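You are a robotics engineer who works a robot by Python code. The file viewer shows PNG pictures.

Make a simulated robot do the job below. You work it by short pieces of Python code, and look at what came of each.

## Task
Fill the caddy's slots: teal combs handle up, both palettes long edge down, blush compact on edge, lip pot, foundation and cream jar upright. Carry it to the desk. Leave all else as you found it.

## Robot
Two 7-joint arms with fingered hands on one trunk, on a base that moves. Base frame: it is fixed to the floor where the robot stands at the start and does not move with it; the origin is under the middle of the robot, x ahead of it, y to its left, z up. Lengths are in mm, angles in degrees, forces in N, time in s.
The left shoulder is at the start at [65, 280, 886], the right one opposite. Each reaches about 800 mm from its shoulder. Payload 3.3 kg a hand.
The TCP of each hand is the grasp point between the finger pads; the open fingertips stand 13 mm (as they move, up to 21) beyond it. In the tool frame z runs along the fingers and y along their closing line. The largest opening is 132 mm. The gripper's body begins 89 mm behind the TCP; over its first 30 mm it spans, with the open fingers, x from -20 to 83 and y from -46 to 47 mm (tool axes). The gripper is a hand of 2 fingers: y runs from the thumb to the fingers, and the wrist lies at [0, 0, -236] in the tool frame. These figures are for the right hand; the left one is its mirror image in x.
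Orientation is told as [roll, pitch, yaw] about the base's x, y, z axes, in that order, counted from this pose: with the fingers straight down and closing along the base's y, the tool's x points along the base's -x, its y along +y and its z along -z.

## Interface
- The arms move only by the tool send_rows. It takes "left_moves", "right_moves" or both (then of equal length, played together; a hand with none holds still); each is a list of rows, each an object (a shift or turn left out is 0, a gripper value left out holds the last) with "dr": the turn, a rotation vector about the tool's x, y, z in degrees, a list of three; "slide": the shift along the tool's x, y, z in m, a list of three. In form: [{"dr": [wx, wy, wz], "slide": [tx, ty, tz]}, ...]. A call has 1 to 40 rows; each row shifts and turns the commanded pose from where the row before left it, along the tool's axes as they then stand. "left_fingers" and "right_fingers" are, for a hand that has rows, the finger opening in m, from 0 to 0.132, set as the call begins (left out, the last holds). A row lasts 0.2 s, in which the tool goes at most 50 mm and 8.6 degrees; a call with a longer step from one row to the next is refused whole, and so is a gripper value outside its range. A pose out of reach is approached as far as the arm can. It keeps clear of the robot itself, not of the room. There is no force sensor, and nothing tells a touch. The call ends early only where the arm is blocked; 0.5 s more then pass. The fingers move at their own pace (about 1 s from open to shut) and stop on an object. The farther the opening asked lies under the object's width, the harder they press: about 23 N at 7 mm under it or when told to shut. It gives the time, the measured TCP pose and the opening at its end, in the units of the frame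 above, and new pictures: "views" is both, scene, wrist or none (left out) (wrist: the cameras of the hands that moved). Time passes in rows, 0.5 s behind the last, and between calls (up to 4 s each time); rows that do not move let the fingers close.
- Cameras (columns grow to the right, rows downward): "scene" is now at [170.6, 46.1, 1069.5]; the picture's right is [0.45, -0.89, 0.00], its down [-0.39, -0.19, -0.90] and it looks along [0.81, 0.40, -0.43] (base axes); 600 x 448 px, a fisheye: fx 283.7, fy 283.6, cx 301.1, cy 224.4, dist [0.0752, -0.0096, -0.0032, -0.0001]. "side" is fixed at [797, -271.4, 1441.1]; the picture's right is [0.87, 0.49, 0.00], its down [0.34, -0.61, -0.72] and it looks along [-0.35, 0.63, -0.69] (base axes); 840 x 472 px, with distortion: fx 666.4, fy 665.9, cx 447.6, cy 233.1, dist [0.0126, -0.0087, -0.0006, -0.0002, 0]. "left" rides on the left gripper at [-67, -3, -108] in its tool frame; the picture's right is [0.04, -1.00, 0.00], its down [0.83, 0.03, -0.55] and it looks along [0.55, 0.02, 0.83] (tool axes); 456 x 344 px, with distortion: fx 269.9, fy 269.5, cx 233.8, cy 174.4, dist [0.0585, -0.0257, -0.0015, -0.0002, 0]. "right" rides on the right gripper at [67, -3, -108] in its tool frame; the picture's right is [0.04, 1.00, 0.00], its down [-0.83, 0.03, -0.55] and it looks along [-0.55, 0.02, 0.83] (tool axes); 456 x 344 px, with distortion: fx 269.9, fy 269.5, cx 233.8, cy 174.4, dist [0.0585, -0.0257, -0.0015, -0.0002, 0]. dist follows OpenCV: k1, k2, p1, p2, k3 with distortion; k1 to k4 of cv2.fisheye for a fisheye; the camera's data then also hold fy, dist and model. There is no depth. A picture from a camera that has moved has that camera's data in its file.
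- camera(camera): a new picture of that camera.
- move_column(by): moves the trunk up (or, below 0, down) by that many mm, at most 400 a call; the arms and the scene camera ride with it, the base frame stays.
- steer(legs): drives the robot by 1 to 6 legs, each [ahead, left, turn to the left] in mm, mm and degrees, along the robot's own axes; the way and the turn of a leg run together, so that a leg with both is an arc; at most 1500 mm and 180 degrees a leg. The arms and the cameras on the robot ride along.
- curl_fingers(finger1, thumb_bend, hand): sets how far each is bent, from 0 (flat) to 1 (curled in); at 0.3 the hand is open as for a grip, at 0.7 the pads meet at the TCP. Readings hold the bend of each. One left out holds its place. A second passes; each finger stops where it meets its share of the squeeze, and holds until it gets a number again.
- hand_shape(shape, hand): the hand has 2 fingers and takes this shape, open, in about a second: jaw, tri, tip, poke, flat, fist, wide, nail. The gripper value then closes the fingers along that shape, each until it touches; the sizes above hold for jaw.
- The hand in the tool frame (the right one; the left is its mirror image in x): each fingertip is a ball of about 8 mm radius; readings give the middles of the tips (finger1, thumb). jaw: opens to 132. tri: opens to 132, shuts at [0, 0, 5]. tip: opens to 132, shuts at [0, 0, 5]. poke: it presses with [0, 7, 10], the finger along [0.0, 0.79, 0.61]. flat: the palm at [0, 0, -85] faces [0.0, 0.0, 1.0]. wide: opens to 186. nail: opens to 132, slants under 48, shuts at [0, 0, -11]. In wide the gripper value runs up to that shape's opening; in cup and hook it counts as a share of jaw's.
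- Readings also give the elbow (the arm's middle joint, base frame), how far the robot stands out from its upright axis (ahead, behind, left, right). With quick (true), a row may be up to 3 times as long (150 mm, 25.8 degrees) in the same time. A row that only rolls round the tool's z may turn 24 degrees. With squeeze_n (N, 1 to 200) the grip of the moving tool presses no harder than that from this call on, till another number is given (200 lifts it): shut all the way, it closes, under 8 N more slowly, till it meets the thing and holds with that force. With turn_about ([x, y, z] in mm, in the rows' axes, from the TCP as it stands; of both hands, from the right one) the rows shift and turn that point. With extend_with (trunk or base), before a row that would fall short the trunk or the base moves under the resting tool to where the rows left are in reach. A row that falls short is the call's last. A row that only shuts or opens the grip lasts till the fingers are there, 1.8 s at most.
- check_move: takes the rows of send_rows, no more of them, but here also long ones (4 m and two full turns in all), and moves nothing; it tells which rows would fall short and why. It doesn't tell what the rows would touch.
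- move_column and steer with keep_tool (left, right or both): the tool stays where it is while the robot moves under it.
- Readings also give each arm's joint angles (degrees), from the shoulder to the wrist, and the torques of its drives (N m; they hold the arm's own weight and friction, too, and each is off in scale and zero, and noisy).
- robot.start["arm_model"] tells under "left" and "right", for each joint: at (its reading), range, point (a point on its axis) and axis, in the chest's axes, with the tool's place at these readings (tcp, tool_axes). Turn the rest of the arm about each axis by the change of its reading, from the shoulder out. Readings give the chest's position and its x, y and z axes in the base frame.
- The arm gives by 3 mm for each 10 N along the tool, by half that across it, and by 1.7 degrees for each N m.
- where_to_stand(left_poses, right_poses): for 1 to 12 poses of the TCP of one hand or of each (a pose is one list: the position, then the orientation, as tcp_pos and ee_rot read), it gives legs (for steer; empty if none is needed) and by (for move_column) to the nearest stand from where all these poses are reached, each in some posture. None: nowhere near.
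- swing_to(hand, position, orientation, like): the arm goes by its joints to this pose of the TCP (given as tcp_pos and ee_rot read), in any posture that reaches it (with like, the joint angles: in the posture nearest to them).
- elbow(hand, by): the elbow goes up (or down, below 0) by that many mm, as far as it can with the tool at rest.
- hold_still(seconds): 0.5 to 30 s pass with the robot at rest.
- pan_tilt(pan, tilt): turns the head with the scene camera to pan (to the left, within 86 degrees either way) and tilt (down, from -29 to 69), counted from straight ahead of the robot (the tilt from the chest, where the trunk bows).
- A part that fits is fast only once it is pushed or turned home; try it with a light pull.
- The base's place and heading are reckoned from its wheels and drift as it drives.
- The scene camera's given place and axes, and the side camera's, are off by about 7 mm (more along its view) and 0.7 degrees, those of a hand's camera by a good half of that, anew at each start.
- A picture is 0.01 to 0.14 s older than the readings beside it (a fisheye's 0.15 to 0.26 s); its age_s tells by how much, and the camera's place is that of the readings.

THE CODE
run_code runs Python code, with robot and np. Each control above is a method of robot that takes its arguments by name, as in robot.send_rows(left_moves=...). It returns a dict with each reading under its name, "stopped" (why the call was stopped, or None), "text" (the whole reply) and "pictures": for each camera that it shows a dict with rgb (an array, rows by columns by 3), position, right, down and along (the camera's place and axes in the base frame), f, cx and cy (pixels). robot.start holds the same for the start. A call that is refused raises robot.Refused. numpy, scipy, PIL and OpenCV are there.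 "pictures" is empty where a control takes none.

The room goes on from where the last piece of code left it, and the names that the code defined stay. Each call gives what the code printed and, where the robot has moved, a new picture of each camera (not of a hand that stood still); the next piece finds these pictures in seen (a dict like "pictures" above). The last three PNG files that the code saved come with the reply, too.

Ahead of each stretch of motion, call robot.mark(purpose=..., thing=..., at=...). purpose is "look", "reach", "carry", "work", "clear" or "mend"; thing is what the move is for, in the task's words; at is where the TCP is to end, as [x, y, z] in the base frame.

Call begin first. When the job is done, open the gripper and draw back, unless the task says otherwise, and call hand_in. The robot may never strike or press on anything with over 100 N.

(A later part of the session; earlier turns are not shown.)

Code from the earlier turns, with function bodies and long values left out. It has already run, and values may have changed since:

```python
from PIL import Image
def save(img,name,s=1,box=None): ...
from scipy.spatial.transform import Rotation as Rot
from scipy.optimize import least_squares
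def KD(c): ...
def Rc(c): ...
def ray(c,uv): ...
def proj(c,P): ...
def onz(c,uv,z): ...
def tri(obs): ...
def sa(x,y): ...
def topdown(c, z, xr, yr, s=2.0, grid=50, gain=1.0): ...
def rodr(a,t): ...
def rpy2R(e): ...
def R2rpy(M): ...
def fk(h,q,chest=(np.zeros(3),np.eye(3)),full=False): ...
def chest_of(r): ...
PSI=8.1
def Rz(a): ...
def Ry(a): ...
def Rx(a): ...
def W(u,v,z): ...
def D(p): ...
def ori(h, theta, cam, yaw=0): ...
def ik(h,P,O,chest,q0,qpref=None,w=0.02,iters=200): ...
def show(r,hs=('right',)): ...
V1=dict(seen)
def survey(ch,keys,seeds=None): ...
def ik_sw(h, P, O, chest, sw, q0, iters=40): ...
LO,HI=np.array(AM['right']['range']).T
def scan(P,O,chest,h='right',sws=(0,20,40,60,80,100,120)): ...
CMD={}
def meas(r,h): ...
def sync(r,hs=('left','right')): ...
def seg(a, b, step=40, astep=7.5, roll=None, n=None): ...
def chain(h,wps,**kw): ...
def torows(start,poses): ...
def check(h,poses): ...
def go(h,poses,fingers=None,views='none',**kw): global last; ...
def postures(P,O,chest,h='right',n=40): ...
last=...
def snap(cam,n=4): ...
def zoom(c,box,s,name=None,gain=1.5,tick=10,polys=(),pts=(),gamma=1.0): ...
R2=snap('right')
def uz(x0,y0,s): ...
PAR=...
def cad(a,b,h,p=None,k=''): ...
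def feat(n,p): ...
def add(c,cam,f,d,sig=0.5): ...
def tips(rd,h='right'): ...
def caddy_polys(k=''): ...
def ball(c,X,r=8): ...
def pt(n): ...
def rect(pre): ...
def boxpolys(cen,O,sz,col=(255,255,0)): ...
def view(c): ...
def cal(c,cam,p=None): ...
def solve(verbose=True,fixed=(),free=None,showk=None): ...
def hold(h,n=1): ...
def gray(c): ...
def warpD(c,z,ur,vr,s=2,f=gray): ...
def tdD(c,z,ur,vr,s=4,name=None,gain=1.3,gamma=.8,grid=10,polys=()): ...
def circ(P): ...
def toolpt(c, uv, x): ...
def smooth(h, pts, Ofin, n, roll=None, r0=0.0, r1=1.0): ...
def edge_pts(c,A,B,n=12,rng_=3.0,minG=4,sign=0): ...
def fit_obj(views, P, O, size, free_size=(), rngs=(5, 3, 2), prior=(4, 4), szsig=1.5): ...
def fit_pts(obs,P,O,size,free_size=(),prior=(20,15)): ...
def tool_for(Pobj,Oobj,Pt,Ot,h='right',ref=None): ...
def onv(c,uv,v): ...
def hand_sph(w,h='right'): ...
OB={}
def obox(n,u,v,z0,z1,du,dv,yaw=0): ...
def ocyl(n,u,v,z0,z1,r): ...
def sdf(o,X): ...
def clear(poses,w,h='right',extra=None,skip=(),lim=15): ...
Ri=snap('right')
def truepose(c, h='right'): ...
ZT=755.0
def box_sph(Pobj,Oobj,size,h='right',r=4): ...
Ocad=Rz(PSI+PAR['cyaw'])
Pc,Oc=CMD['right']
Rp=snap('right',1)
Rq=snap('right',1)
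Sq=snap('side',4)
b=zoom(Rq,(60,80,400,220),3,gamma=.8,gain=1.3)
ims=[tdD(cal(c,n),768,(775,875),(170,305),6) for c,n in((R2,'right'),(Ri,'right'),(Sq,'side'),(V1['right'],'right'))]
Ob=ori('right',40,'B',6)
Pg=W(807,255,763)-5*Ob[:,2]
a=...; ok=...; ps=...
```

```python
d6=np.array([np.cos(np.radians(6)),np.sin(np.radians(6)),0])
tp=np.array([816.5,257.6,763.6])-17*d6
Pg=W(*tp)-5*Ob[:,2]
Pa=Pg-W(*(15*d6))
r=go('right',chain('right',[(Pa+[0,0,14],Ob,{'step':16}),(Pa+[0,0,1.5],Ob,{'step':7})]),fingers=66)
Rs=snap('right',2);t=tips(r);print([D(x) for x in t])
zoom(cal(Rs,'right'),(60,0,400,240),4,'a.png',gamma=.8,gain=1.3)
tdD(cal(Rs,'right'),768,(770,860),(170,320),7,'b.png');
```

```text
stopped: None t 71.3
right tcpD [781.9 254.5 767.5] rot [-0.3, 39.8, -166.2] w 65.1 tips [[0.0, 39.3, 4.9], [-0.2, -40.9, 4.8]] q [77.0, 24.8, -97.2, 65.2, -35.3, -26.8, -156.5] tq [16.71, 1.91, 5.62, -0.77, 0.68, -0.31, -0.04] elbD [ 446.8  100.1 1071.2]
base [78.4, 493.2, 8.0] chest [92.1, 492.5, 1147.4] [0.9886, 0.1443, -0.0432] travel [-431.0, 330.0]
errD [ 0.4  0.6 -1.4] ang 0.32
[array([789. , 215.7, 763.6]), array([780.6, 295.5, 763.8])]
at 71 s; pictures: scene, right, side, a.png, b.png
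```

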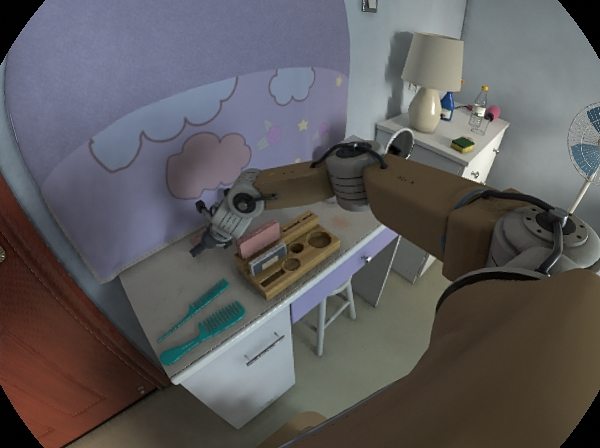

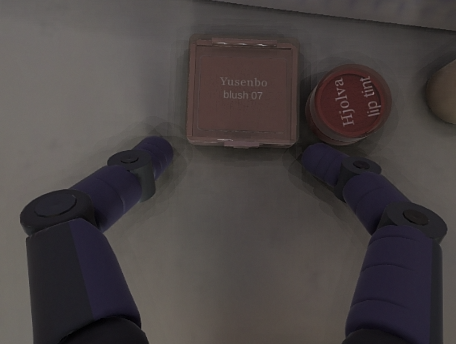

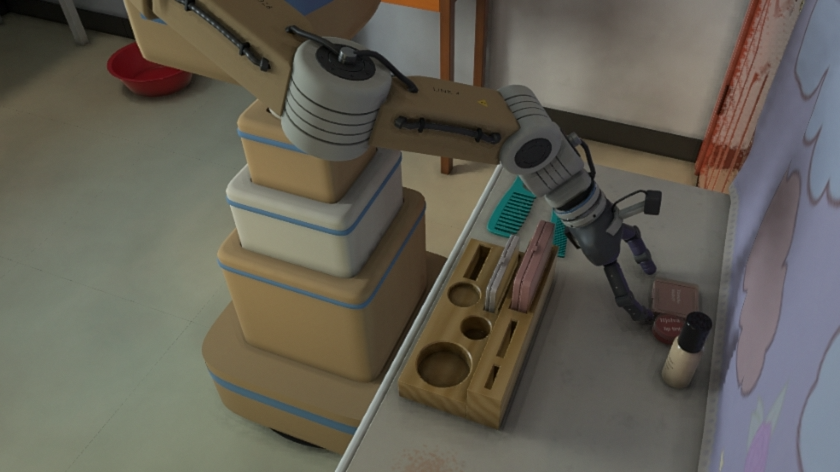

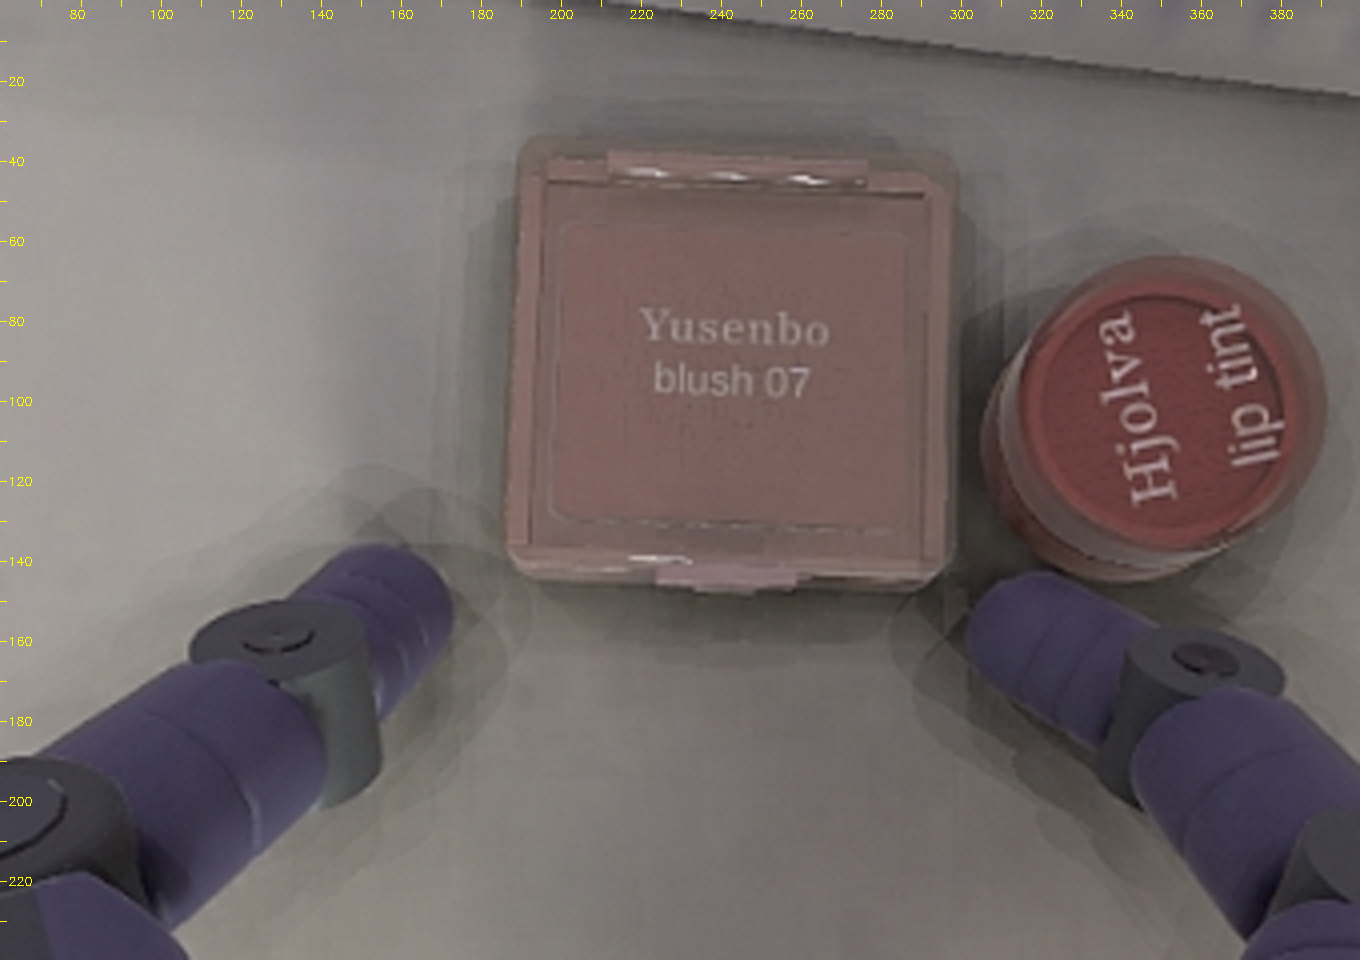

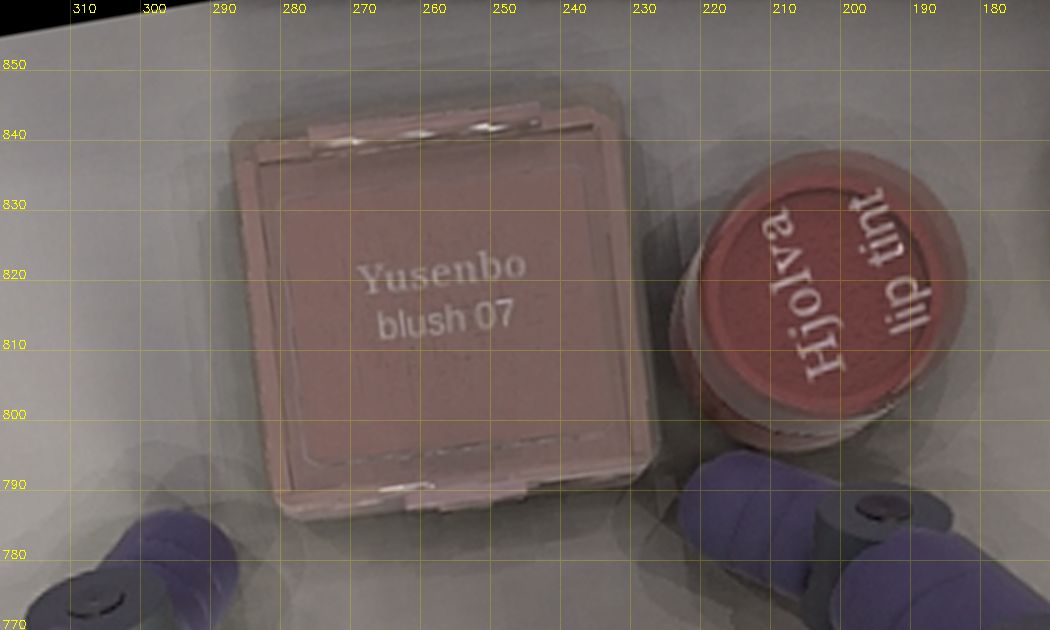

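```python
Pg=Pa+W(*(16*d6))+W(0,-0.3,0.6)
r=go('right',chain('right',[(Pg+[0,0,1],Ob,{'step':5.5}),(Pg,Ob)]))
Rt=snap('right',1)
r=go('right',hold('right',3),fingers=48);print([D(x) for x in tips(r)])
Ru=snap('right',1)
robot.mark(purpose='carry',thing='blush compact',at=W(560,202,815).round().tolist())
r=go('right',chain('right',[(Pg+W(-3,0,18),Ob,{'step':4.7})]))
Rv=snap('right',1)
Image.fromarray(np.vstack([zoom(c,(100,20,420,200),3,gamma=.8,gain=1.3) for c in(Rt,Ru,Rv)])).save('a.png')
```

```text
stopped: None t 72.3
right tcpD [798.  255.4 768.7] rot [-0.3, 39.7, -166.2] w 65.1 tips [[0.0, 39.3, 4.9], [-0.2, -40.9, 4.8]] q [78.3, 21.1, -99.6, 57.7, -34.4, -22.2, -156.9] tq [16.73, 1.24, 5.01, -0.87, 0.92, -0.31, -0.06] elbD [ 452.1  118.9 1076.5]
base [78.4, 493.2, 8.0] chest [92.2, 492.6, 1147.4] [0.9886, 0.1443, -0.0433] travel [-431.0, 330.0]
errD [0.7 0.1 0.7] ang 0.39
stopped: None t 74.0
right tcpD [797.8 255.5 768.7] rot [-0.3, 39.8, -166.2] w 52.7 tips [[0.2, 34.5, 5.0], [-0.4, -34.5, 4.0]] q [78.3, 21.1, -99.6, 57.9, -34.3, -22.3, -156.9] tq [16.91, 1.12, 5.13, -1.19, 0.8, -0.21, -0.03] elbD [ 452.1  118.9 1076.5]
base [78.4, 493.2, 8.0] chest [92.1, 492.5, 1147.4] [0.9886, 0.1443, -0.0432] travel [-431.0, 330.0]
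errD [0.4 0.3 0.7] ang 0.32
[array([804.6, 221.6, 764.8]), array([796.5, 290.1, 765.5])]
stopped: None t 75.2
right tcpD [794.6 255.7 786.9] rot [-0.3, 39.8, -166.2] w 52.6 tips [[0.2, 34.5, 5.0], [-0.4, -34.5, 4.0]] q [80.3, 23.1, -98.6, 62.4, -37.3, -23.9, -154.9] tq [17.72, 1.22, 5.61, -1.39, 0.78, -0.24, -0.04] elbD [ 449.4  105.5 1088.9]
base [78.4, 493.2, 8.0] chest [92.1, 492.5, 1147.4] [0.9886, 0.1443, -0.0433] travel [-431.0, 330.0]
errD [0.2 0.4 0.9] ang 0.32
at 75 s; pictures: scene, right, side, a.png
```

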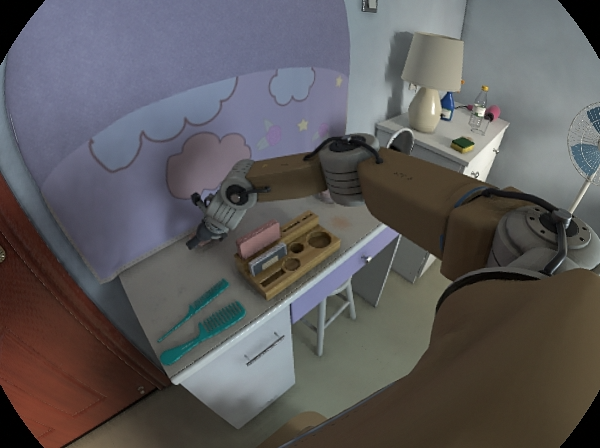

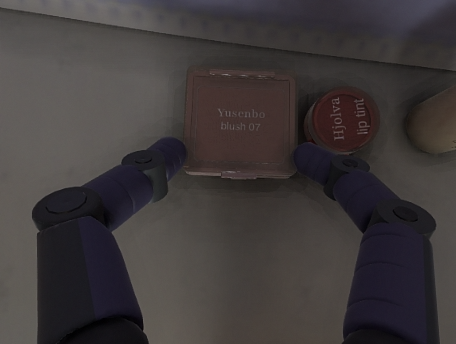

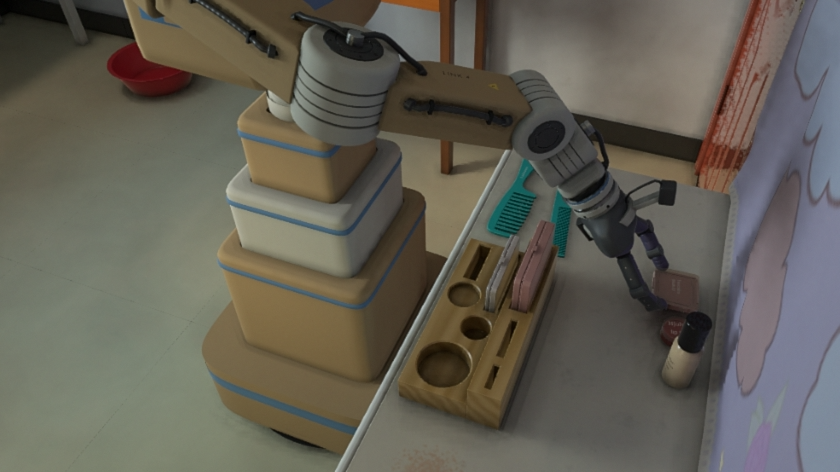

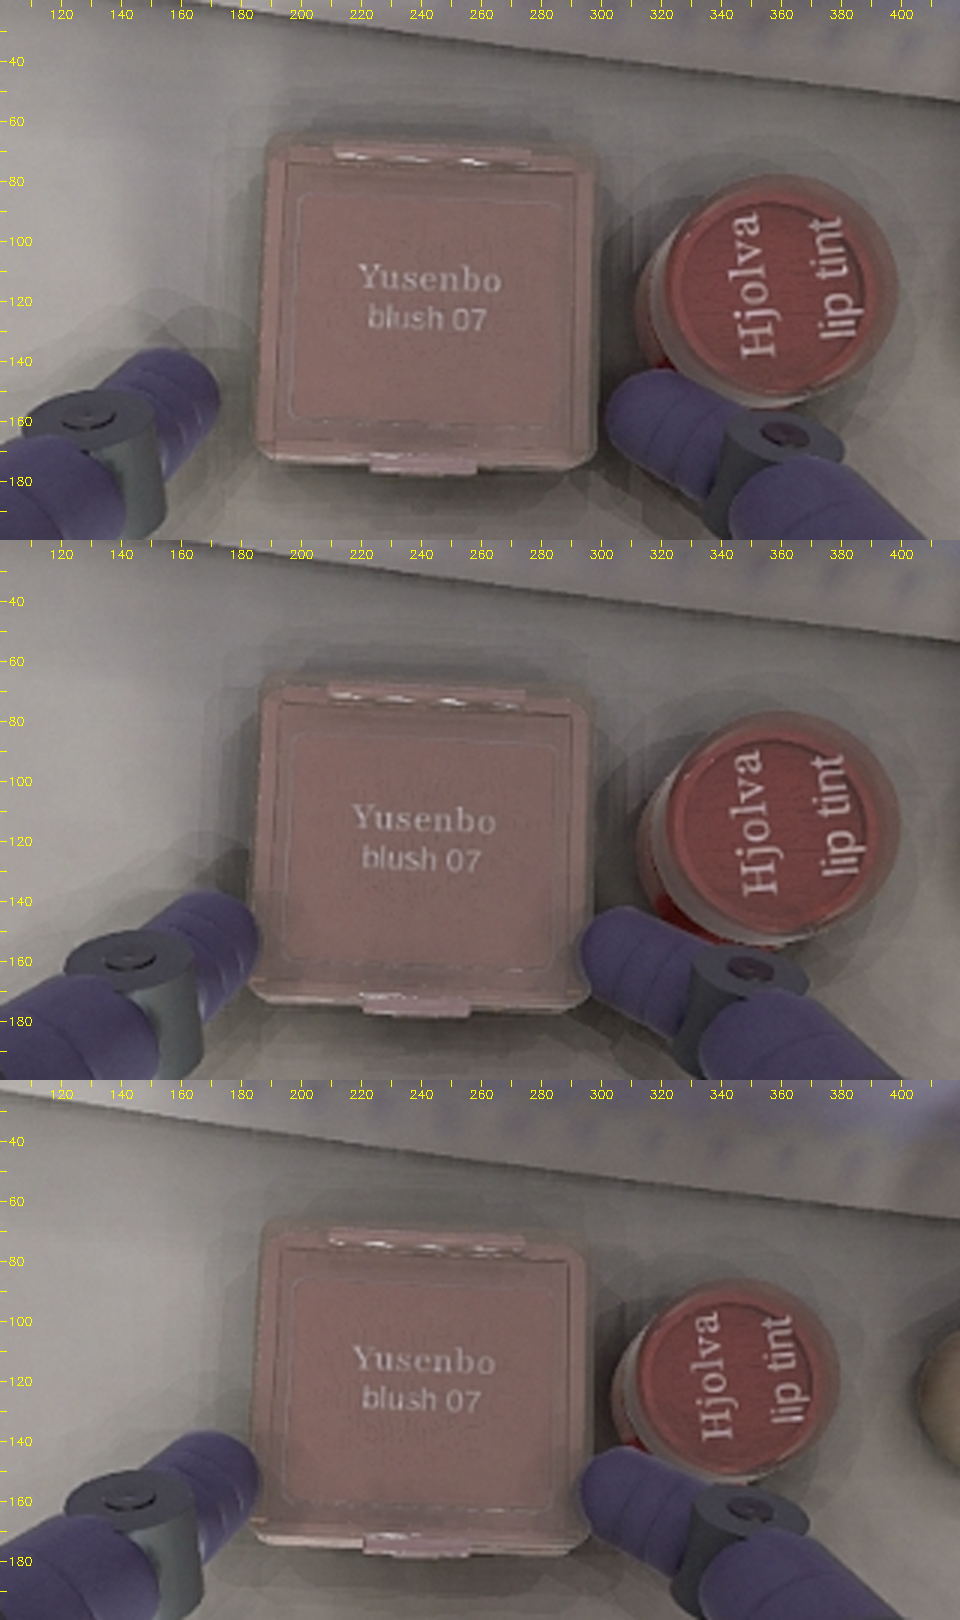

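```python
OB.pop('blush');ocyl('lip',823,200,ZT,775,18.5)
ex=box_sph(W(813.5,257.5,779),Rz(PSI+6)@Ry(-90),(13,57,57))
sl=D(cad(PAR['bl_a'],PAR['bl_b'],PAR['h1']));print(sl)
Oh=ori('right',48,'A',0.3)
ok=False
for wp,n,a,b in(([W(780,255,840),W(720,240,930),W(590,205,930),W(sl[0]-6,sl[1],852)],34,0.08,0.72),
                ([W(780,255,840),W(720,230,930),W(590,170,925),W(sl[0]-6,sl[1],852)],34,0.08,0.72),
                ([W(780,255,840),W(720,230,930),W(590,150,915),W(sl[0]-6,sl[1],852)],34,0.08,0.72)):
    ps=smooth('right',wp,Oh,n,roll=1,r0=a,r1=b)
    clear(ps,53,extra=ex,lim=25)
    rr=check('right',ps+seg(ps[-1],(W(sl[0]-6,sl[1],812),Oh),n=2))
    if 'every row' in rr['text']:ok=True;break
```

```text
[565.2 202.2 788.6]
max step 14.958216022779794 max turn 8.47906185959846
clear {'cad1': (15.4, 33, [27.0, 24.0, 35.0]), 'pink': (11.7, 20, [27.0, 24.0, 35.0]), 'lip': (14.9, 0, [0.0, 35.0, 5.0])}
36 every row is in reach
right fingertips at the last pose, as now bent (base frame): [[525.0, 314.0, 809.0], [534.0, 247.0, 809.0]]
at 75 s; pictures: scene, side
```

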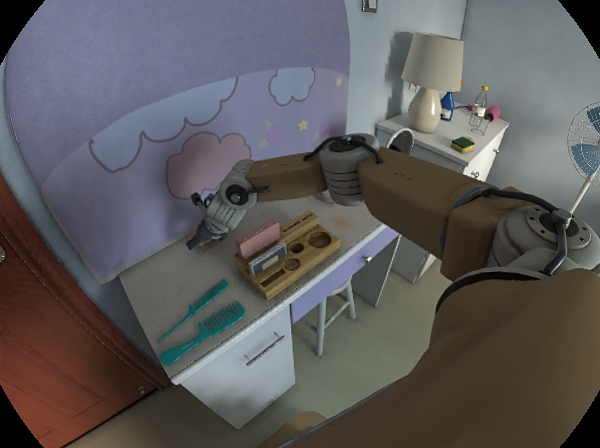

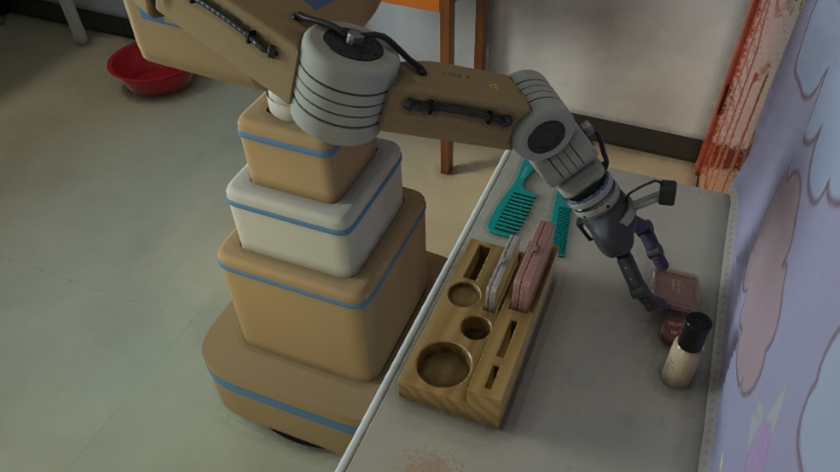

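```python
r=go('right',ps)
Rw=snap('right');Sw=snap('side')
zoom(cal(Rw,'right'),(0,0,456,260),3.4,'a.png',gamma=.8,gain=1.3)
zoom(cal(Sw,'side'),(420,180,540,320),8,'b.png',gamma=.8,gain=1.3)
```

```text
stopped: None t 83.3
right tcpD [558.6 203.5 850.9] rot [0.3, -47.6, 8.5] w 52.5 tips [[0.2, 34.5, 5.0], [-0.4, -34.5, 4.0]] q [104.6, 32.4, -131.9, 140.2, -72.4, -65.5, 108.9] tq [11.72, -0.04, 3.5, -0.6, -0.42, -0.58, -0.03] elbD [ 431.9   55.5 1185.6]
base [78.4, 493.2, 8.0] chest [91.5, 492.1, 1148.1] [0.9886, 0.1443, -0.0425] travel [-431.0, 330.0]
errD [-0.6  1.3 -1.1] ang 0.55
at 83 s; pictures: scene, right, side, a.png, b.png
```

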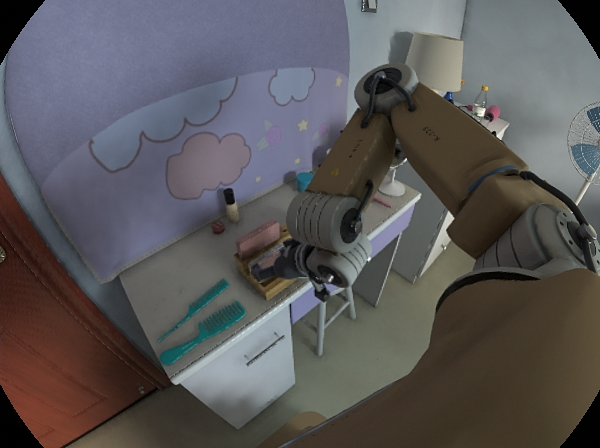

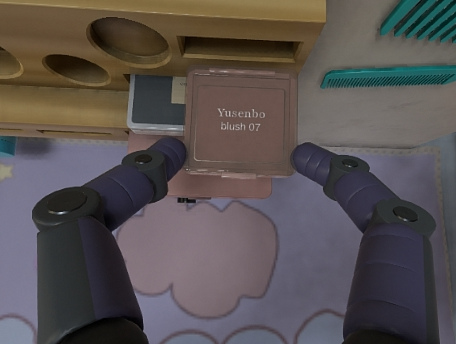

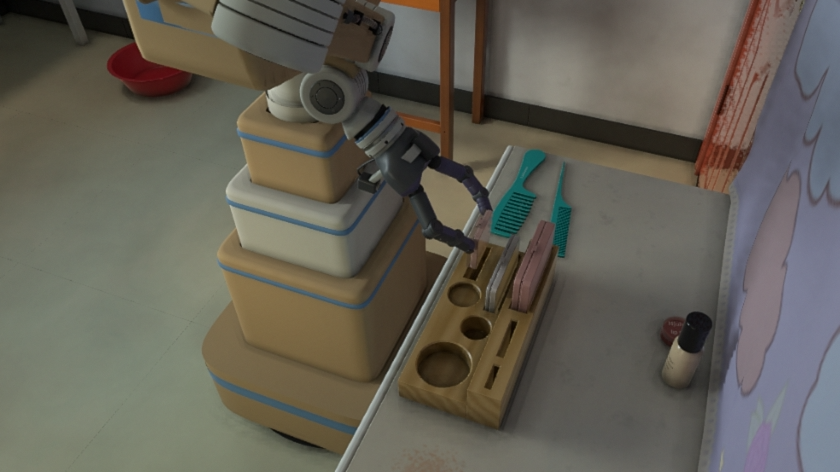

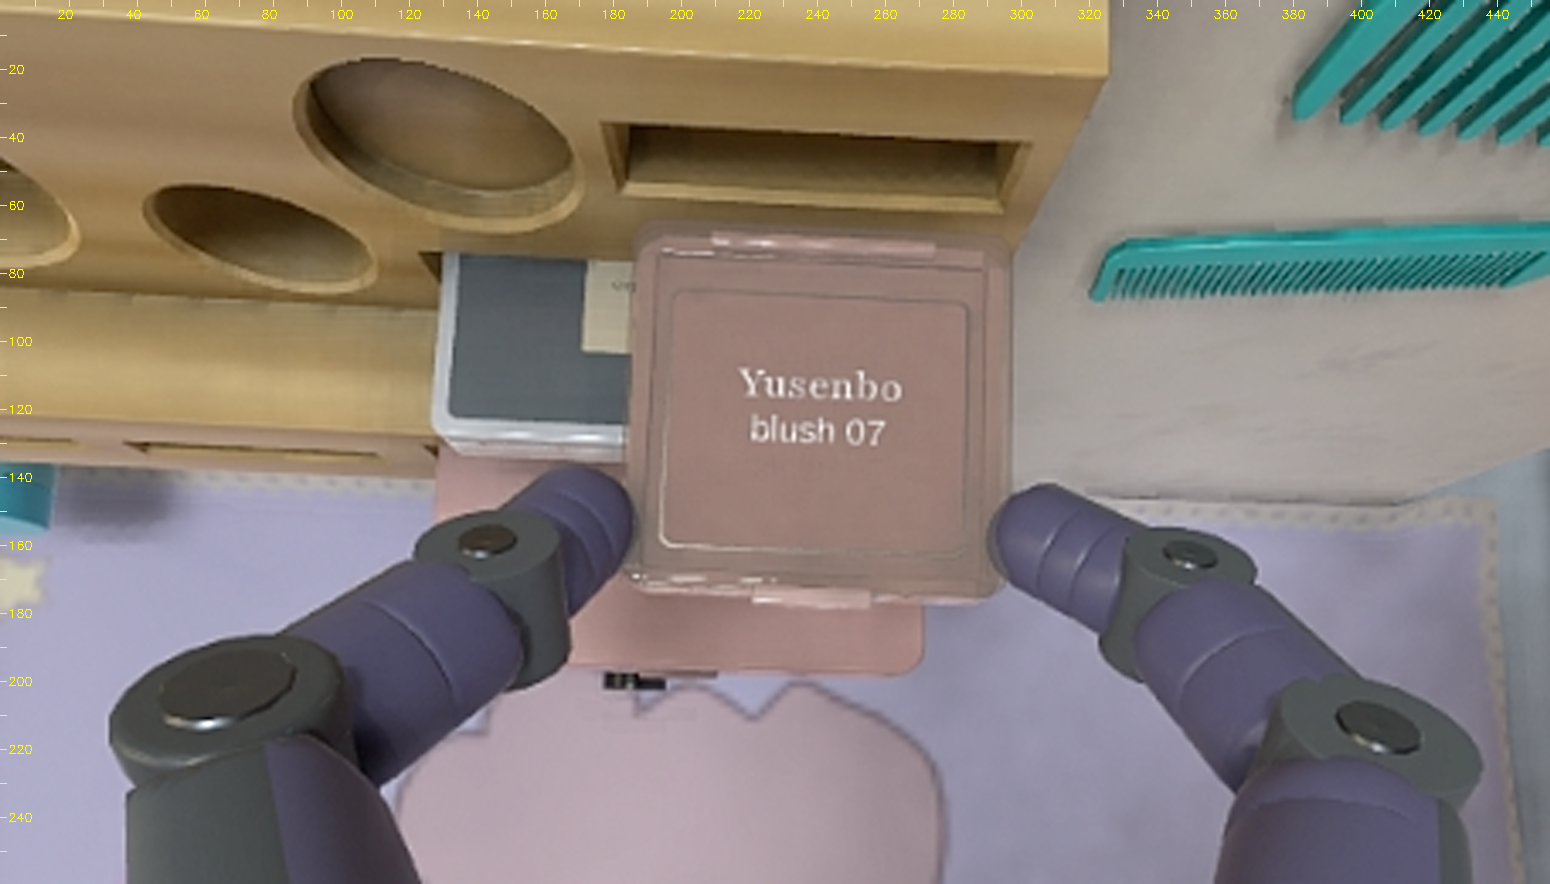

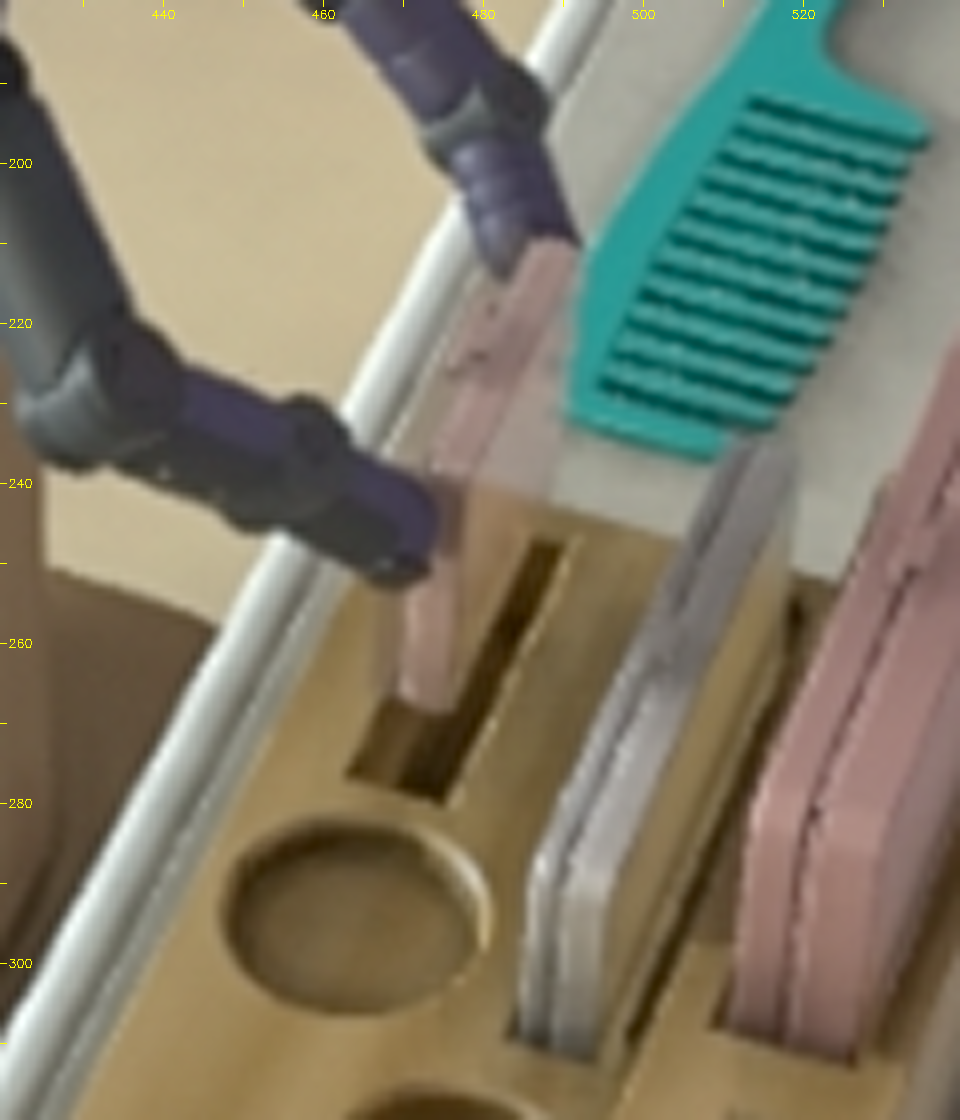

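```python
view(Rw);f=uz(0,0,3.4);g=uz(420,180,8)
add(Rw,'right',f,{'bl.fr':(601,120),'bl.fl':(1034,142),'bl.bl':(1004,214),'bl.br':(618,194),'c.fl1':(1108,78),'dk.fr':(418,251)},0.5)
solve(verbose=False);print({k:round(float(PAR[k]),1) for k in('z0','zd','right0','right1','right2','LEN','h1','h2','bl_l','bl_w','cyaw')},D(truepose(Rw)[0]))
sl=D(cad(PAR['bl_a'],PAR['bl_b'],PAR['h1']));print('slot',sl)
cR=cal(Rw,'right');cS=cal(Sw,'side');sz=np.array([13,56.6,57.0])
oR=[(cR,(-1,-1,-1),f(637,219),1),(cR,(-1,1,-1),f(1016,234),1),(cR,(-1,1,1),f(1005,601),1),(cR,(-1,-1,1),f(622,588),1)]
oS=[(cS,(-1,-.96,-.96),g(373,695),1),(cS,(1,-.96,-.96),g(452,715),.6),(cS,(1,.96,.96),g(582,245),.6),(cS,(1,-.96,.96),g(468,490),1.0)]
P1,O1,s1=fit_pts(oR,W(566,202,834),Rz(PSI),sz)
P2,O2,s2=fit_pts(oR+oS,W(566,202,834),Rz(PSI),sz,(0,1,2))
zoom(cS,(450,195,510,290),12,'b.png',gamma=.8,gain=1.3,polys=boxpolys(P2,O2,s2)+caddy_polys()[4:5])
zoom(cR,(0,0,456,210),3.4,'a.png',gamma=.8,gain=1.3,polys=boxpolys(P2,O2,s2)+caddy_polys())
```

```text
rms 0.66
{'z0': 758.7, 'zd': 767.4, 'right0': -2.4, 'right1': 3.3, 'right2': -5.5, 'LEN': 242.7, 'h1': 30.0, 'h2': 57.6, 'bl_l': 64.9, 'bl_w': 18.5, 'cyaw': 0.3} [558.1 203.9 850.8]
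slot [565.3 202.3 788.7]
pts centre [568.5 204.3 828.7] tilt [0.1 2.4 1.3] size [13.  56.6 57. ] res [[1.2, -0.2], [-1.4, -0.4], [0.2, 0.5], [-0.1, 0.2]]
pts centre [566.  204.2 829.6] tilt [0.2 2.5 1.4] size [12.3 56.6 55.8] res [[0.4, -0.1], [-0.4, -0.1], [1.0, 0.4], [-1.1, -0.2], [0.6, -0.2], [-0.2, -0.1], [-0.1, 0.8], [1.0, -1.4]]
at 83 s; pictures: b.png, a.png
```

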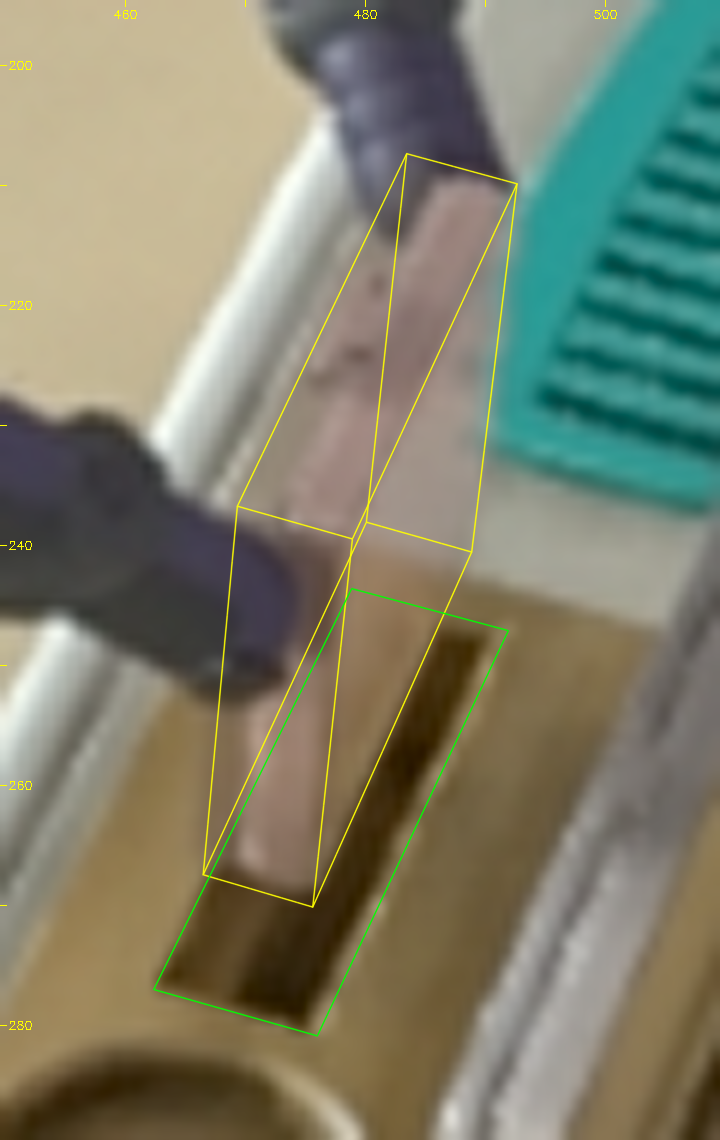

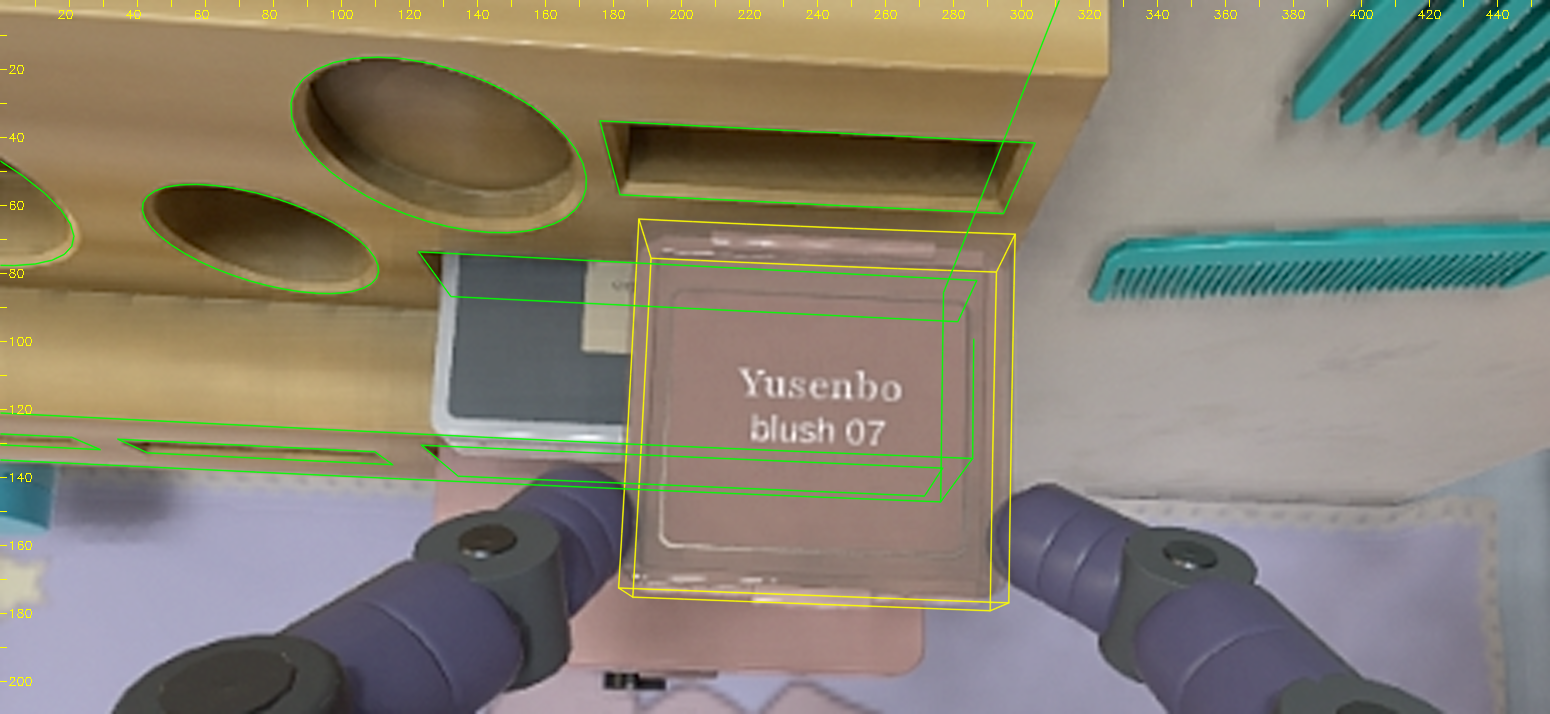

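```python
tgt=tool_for(P2,O2,W(565.3,202.3,788.7+28+5),Ocad)
ps=chain('right',[(*tgt,{'n':2}),(tgt[0]-[0,0,14],tgt[1],{'step':4})])
rr=check('right',ps+seg(ps[-1],(tgt[0]-[0,0,27],tgt[1]),n=2))
r=go('right',ps)
Rx_=snap('right',2);Sx=snap('side',2)
zoom(cal(Rx_,'right'),(0,0,456,210),3.4,'a.png',gamma=.8,gain=1.3,polys=caddy_polys()[4:5])
zoom(cal(Sx,'side'),(420,180,540,320),6,'b.png',gamma=.8,gain=1.3)
```

```text
8 right hand would fall short: row 7 (row 7: joint 3, 5 at its end (1 is at the shoulder); short by 6.0 mm and 0.0 degrees; another posture of the arm reaches the last pose; with extend_with the robot looks for a place from which the rows are in reach)
right fingertips at the last pose, as now bent (base frame): [[524.0, 312.0, 814.0], [532.0, 245.0, 814.0]]
stopped: None t 84.9
right tcpD [561.3 200.7 830.5] rot [0.6, -49.8, 6.6] w 52.0 tips [[0.2, 34.5, 5.0], [0.6, -33.6, 4.3]] q [103.0, 13.4, -146.9, 136.9, -82.1, -72.0, 141.3] tq [12.34, 1.34, 2.37, -0.06, -0.72, -0.42, -0.07] elbD [ 466.8  139.7 1178.3]
base [78.4, 493.2, 8.0] chest [92.8, 492.3, 1148.2] [0.9886, 0.1443, -0.0429] travel [-431.0, 330.0]
errD [3.8 0.1 0.7] ang 0.92
at 85 s; pictures: scene, right, side, a.png, b.png
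```

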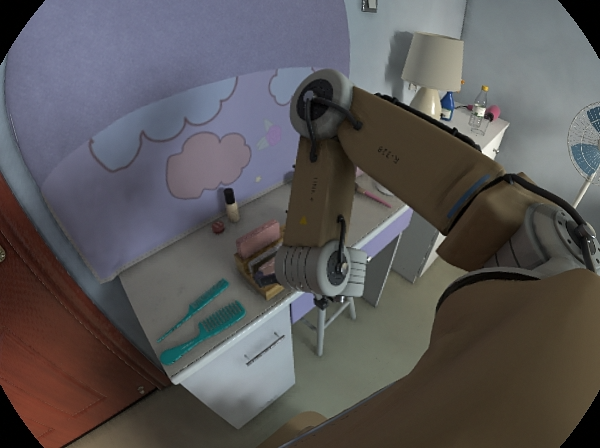

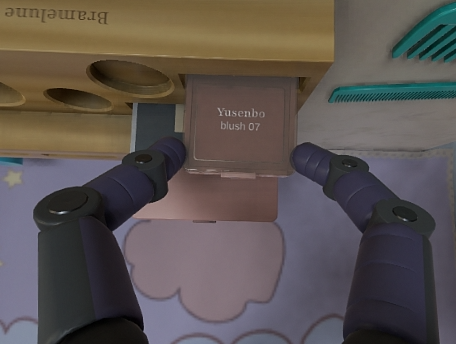

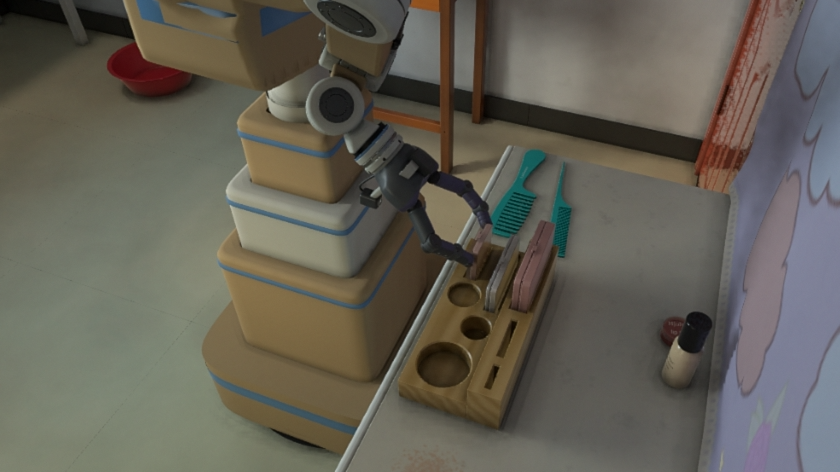

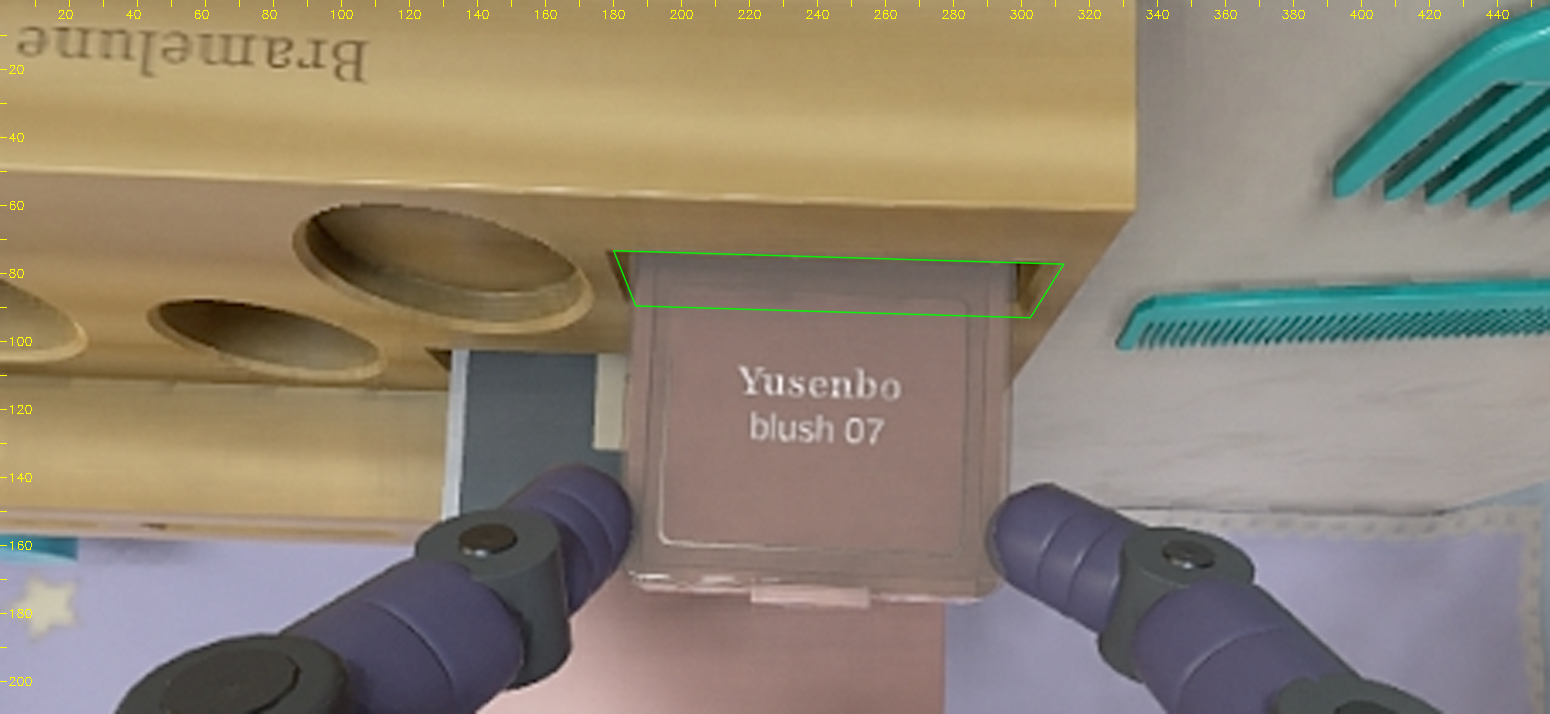

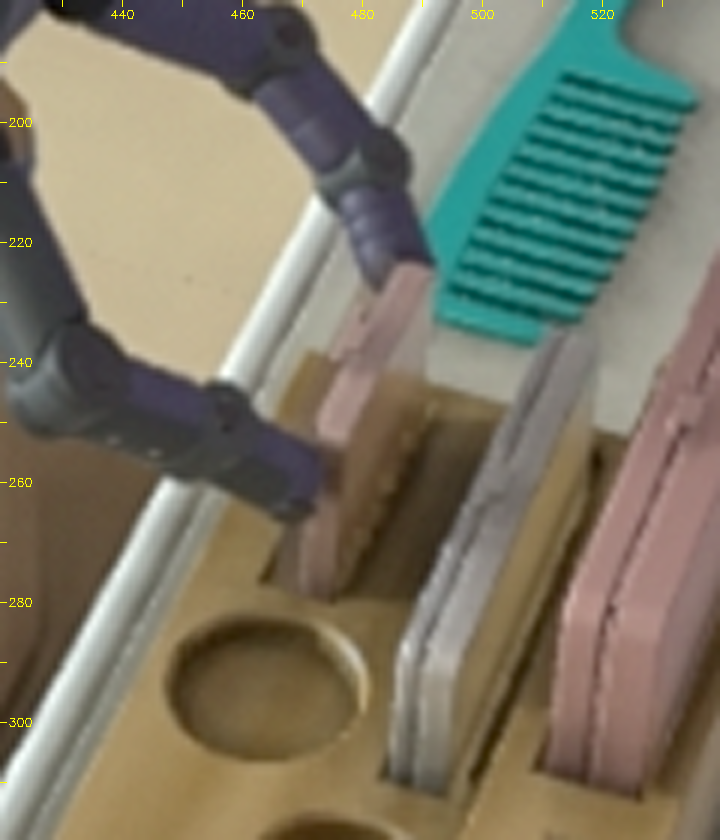

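```python
ch=chest_of(last);qn=np.array(last['right_joint angles'])
def ik_fix(h,P,O,chest,q0,j,val):
    idx=[i for i in range(7) if i!=j];q=np.array(q0,float);q[j]=val
    def f(x):
        q[idx]=x;p,o=fk(h,q,chest);return np.r_[p-P,300*Rot.from_matrix(o@O.T).as_rotvec()]
    r=least_squares(f,q[idx].copy(),max_nfev=40);q[idx]=r.x;return q.copy(),np.linalg.norm(r.fun)
def selfmotion(P,O,q0,j=4,vals=range(-80,81,16),h='right'):
    q=np.array(q0,float)
    for v in vals:
        q,e=ik_fix(h,P,O,ch,q,j,v);p,o,pts,ax=fk(h,q,ch,True);print('  ',q.round(0),round(e,1),'mg',round(min((q-LO).min(),(HI-q).min())),'el',D(pts[3]).round(0))
Pm,Om=fk('right',qn,ch)
selfmotion(Pm,Om,qn)
Pc,Oc=CMD['right']
for dth in(0,-3,-6,3):
    O_=Rz(PSI)@Ry(-dth)@Rz(-PSI)@Oc
    print(dth);check('right',seg(CMD['right'],(Pc+W(0,0.8,-13),O_),n=4))
```

```text
[ 104.   12. -149.  137.  -80.  -72.  142.] 0.0 mg -2 el [ 467.  149. 1182.]
   [ 109.   -3. -163.  137.  -64.  -72.  147.] 0.0 mg -16 el [ 465.  218. 1206.]
   [ 111.  -20. -176.  137.  -48.  -71.  152.] 0.0 mg -29 el [ 447.  293. 1208.]
   [ 108.  -36. -191.  137.  -32.  -71.  159.] 0.0 mg -44 el [ 414.  362. 1187.]
   [  99.  -52. -212.  137.  -16.  -71.  165.] 0.0 mg -65 el [ 370.  415. 1145.]
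   [  74.  -64. -247.  137.    0.  -71.  171.] 0.0 mg -100 el [ 319.  443. 1089.]
   [  35.  -64. -295.  137.   16.  -71.  177.] 0.0 mg -148 el [ 270.  443. 1026.]
   [  10.  -52. -330.  137.   32.  -71.  183.] 0.0 mg -183 el [228. 415. 964.]
   [   1.  -37. -350.  137.   48.  -71.  189.] 0.0 mg -203 el [199. 364. 911.]
   [  -2.  -21. -365.  137.   64.  -72.  194.] 0.0 mg -218 el [188. 298. 875.]
   [   0.   -5. -378.  137.   80.  -72.  199.] 0.0 mg -231 el [196. 229. 858.]
0
4 every row is in reach
right fingertips at the last pose, as now bent (base frame): [[524.0, 313.0, 814.0], [532.0, 245.0, 814.0]]
-3
4 every row is in reach
right fingertips at the last pose, as now bent (base frame): [[524.0, 313.0, 814.0], [532.0, 245.0, 814.0]]
-6
4 every row is in reach
right fingertips at the last pose, as now bent (base frame): [[524.0, 313.0, 813.0], [532.0, 245.0, 813.0]]
3
4 right hand would fall short: row 1, 3 (row 1: joint 3, 5 at its end (1 is at the shoulder); short by 3.0 mm and 1.0 degrees; another posture of the arm reaches the last pose; with extend_with the robot looks for a place from which the rows are in reach)
right fingertips at the last pose, as now bent (base frame): [[524.0, 313.0, 814.0], [533.0, 245.0, 814.0]]
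at 85 s; pictures: scene, side
```

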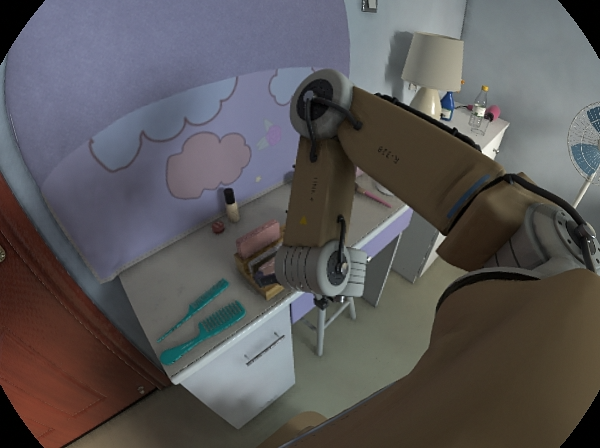

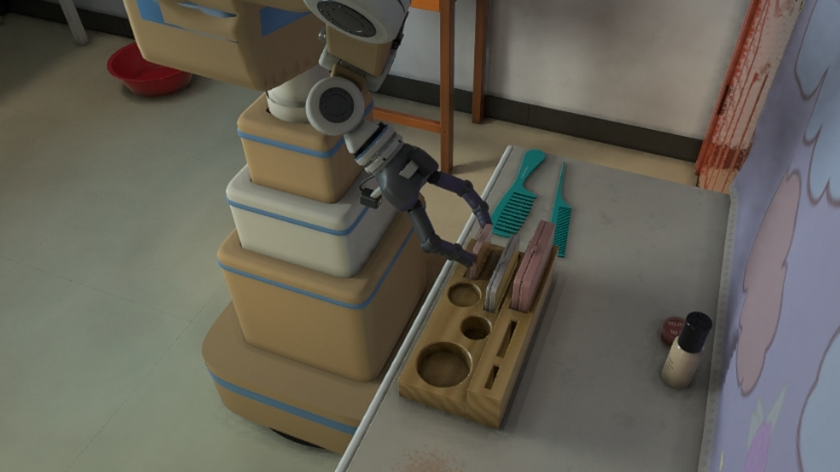

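```python
off=Pm-meas(last,'right')[0]
for dth in(0,-2,-4,-6):
    O_=Rz(PSI)@Ry(-dth)@Rz(-PSI)@Oc
    q,e=ik_fix('right',Pc+W(1,0.8,-13)+off,O_,ch,qn,4,-82);print(dth,q.round(0),round(e,1))
O_=Rz(PSI)@Ry(3)@Rz(-PSI)@Oc
r=go('right',seg(CMD['right'],(Pc+W(1,0.8,-13),O_),n=4))
Ry_=snap('right',1)
robot.mark(purpose='clear',thing='blush compact',at=W(570,202,880).round().tolist())
r=go('right',hold('right',2),fingers=70)
Rz_=snap('right',1);Sz=snap('side',2)
Image.fromarray(np.vstack([zoom(c,(60,40,420,220),3,gamma=.8,gain=1.3) for c in(Ry_,Rz_)])).save('a.png')
zoom(cal(Sz,'side'),(390,180,580,435),4,'b.png',gamma=.8,gain=1.3,polys=caddy_polys())
```

```text
0 [  98.  -23. -177.  135.  -82.  -71.  187.] 0.0
-2 [  91.   34. -124.  135.  -82.  -72.  111.] 0.0
-4 [  81.   43. -107.  135.  -82.  -69.   95.] 0.0
-6 [  80.   44. -103.  135.  -82.  -66.   91.] 0.0
stopped: None t 86.2
right tcpD [558.4 204.1 817.1] rot [-0.2, -47.2, 7.4] w 52.2 tips [[0.2, 34.5, 5.0], [0.6, -33.6, 4.3]] q [102.3, 27.7, -141.0, 134.4, -58.0, -70.0, 102.5] tq [11.24, 0.79, 3.27, -0.44, -0.24, -0.69, -0.03] elbD [ 444.4   73.6 1176.8]
base [78.4, 493.2, 8.0] chest [90.8, 491.9, 1150.4] [0.9887, 0.1443, -0.0418] travel [-431.0, 330.0]
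errD [-0.1  2.7  0.3] ang 0.33
stopped: None t 87.3
right tcpD [557.6 201.6 817.7] rot [-0.1, -47.2, 7.4] w 70.1 tips [[-0.5, 43.1, 5.1], [0.3, -43.9, 4.4]] q [102.6, 28.3, -141.2, 134.5, -56.8, -70.0, 101.2] tq [11.42, 0.49, 3.41, -0.27, -0.27, -0.6, -0.06] elbD [ 442.1   73.  1178.6]
base [78.4, 493.2, 8.0] chest [90.8, 491.8, 1150.4] [0.9886, 0.1443, -0.0417] travel [-431.0, 330.0]
errD [-0.9  0.2  0.9] ang 0.35
at 87 s; pictures: scene, right, side, a.png, b.png
```

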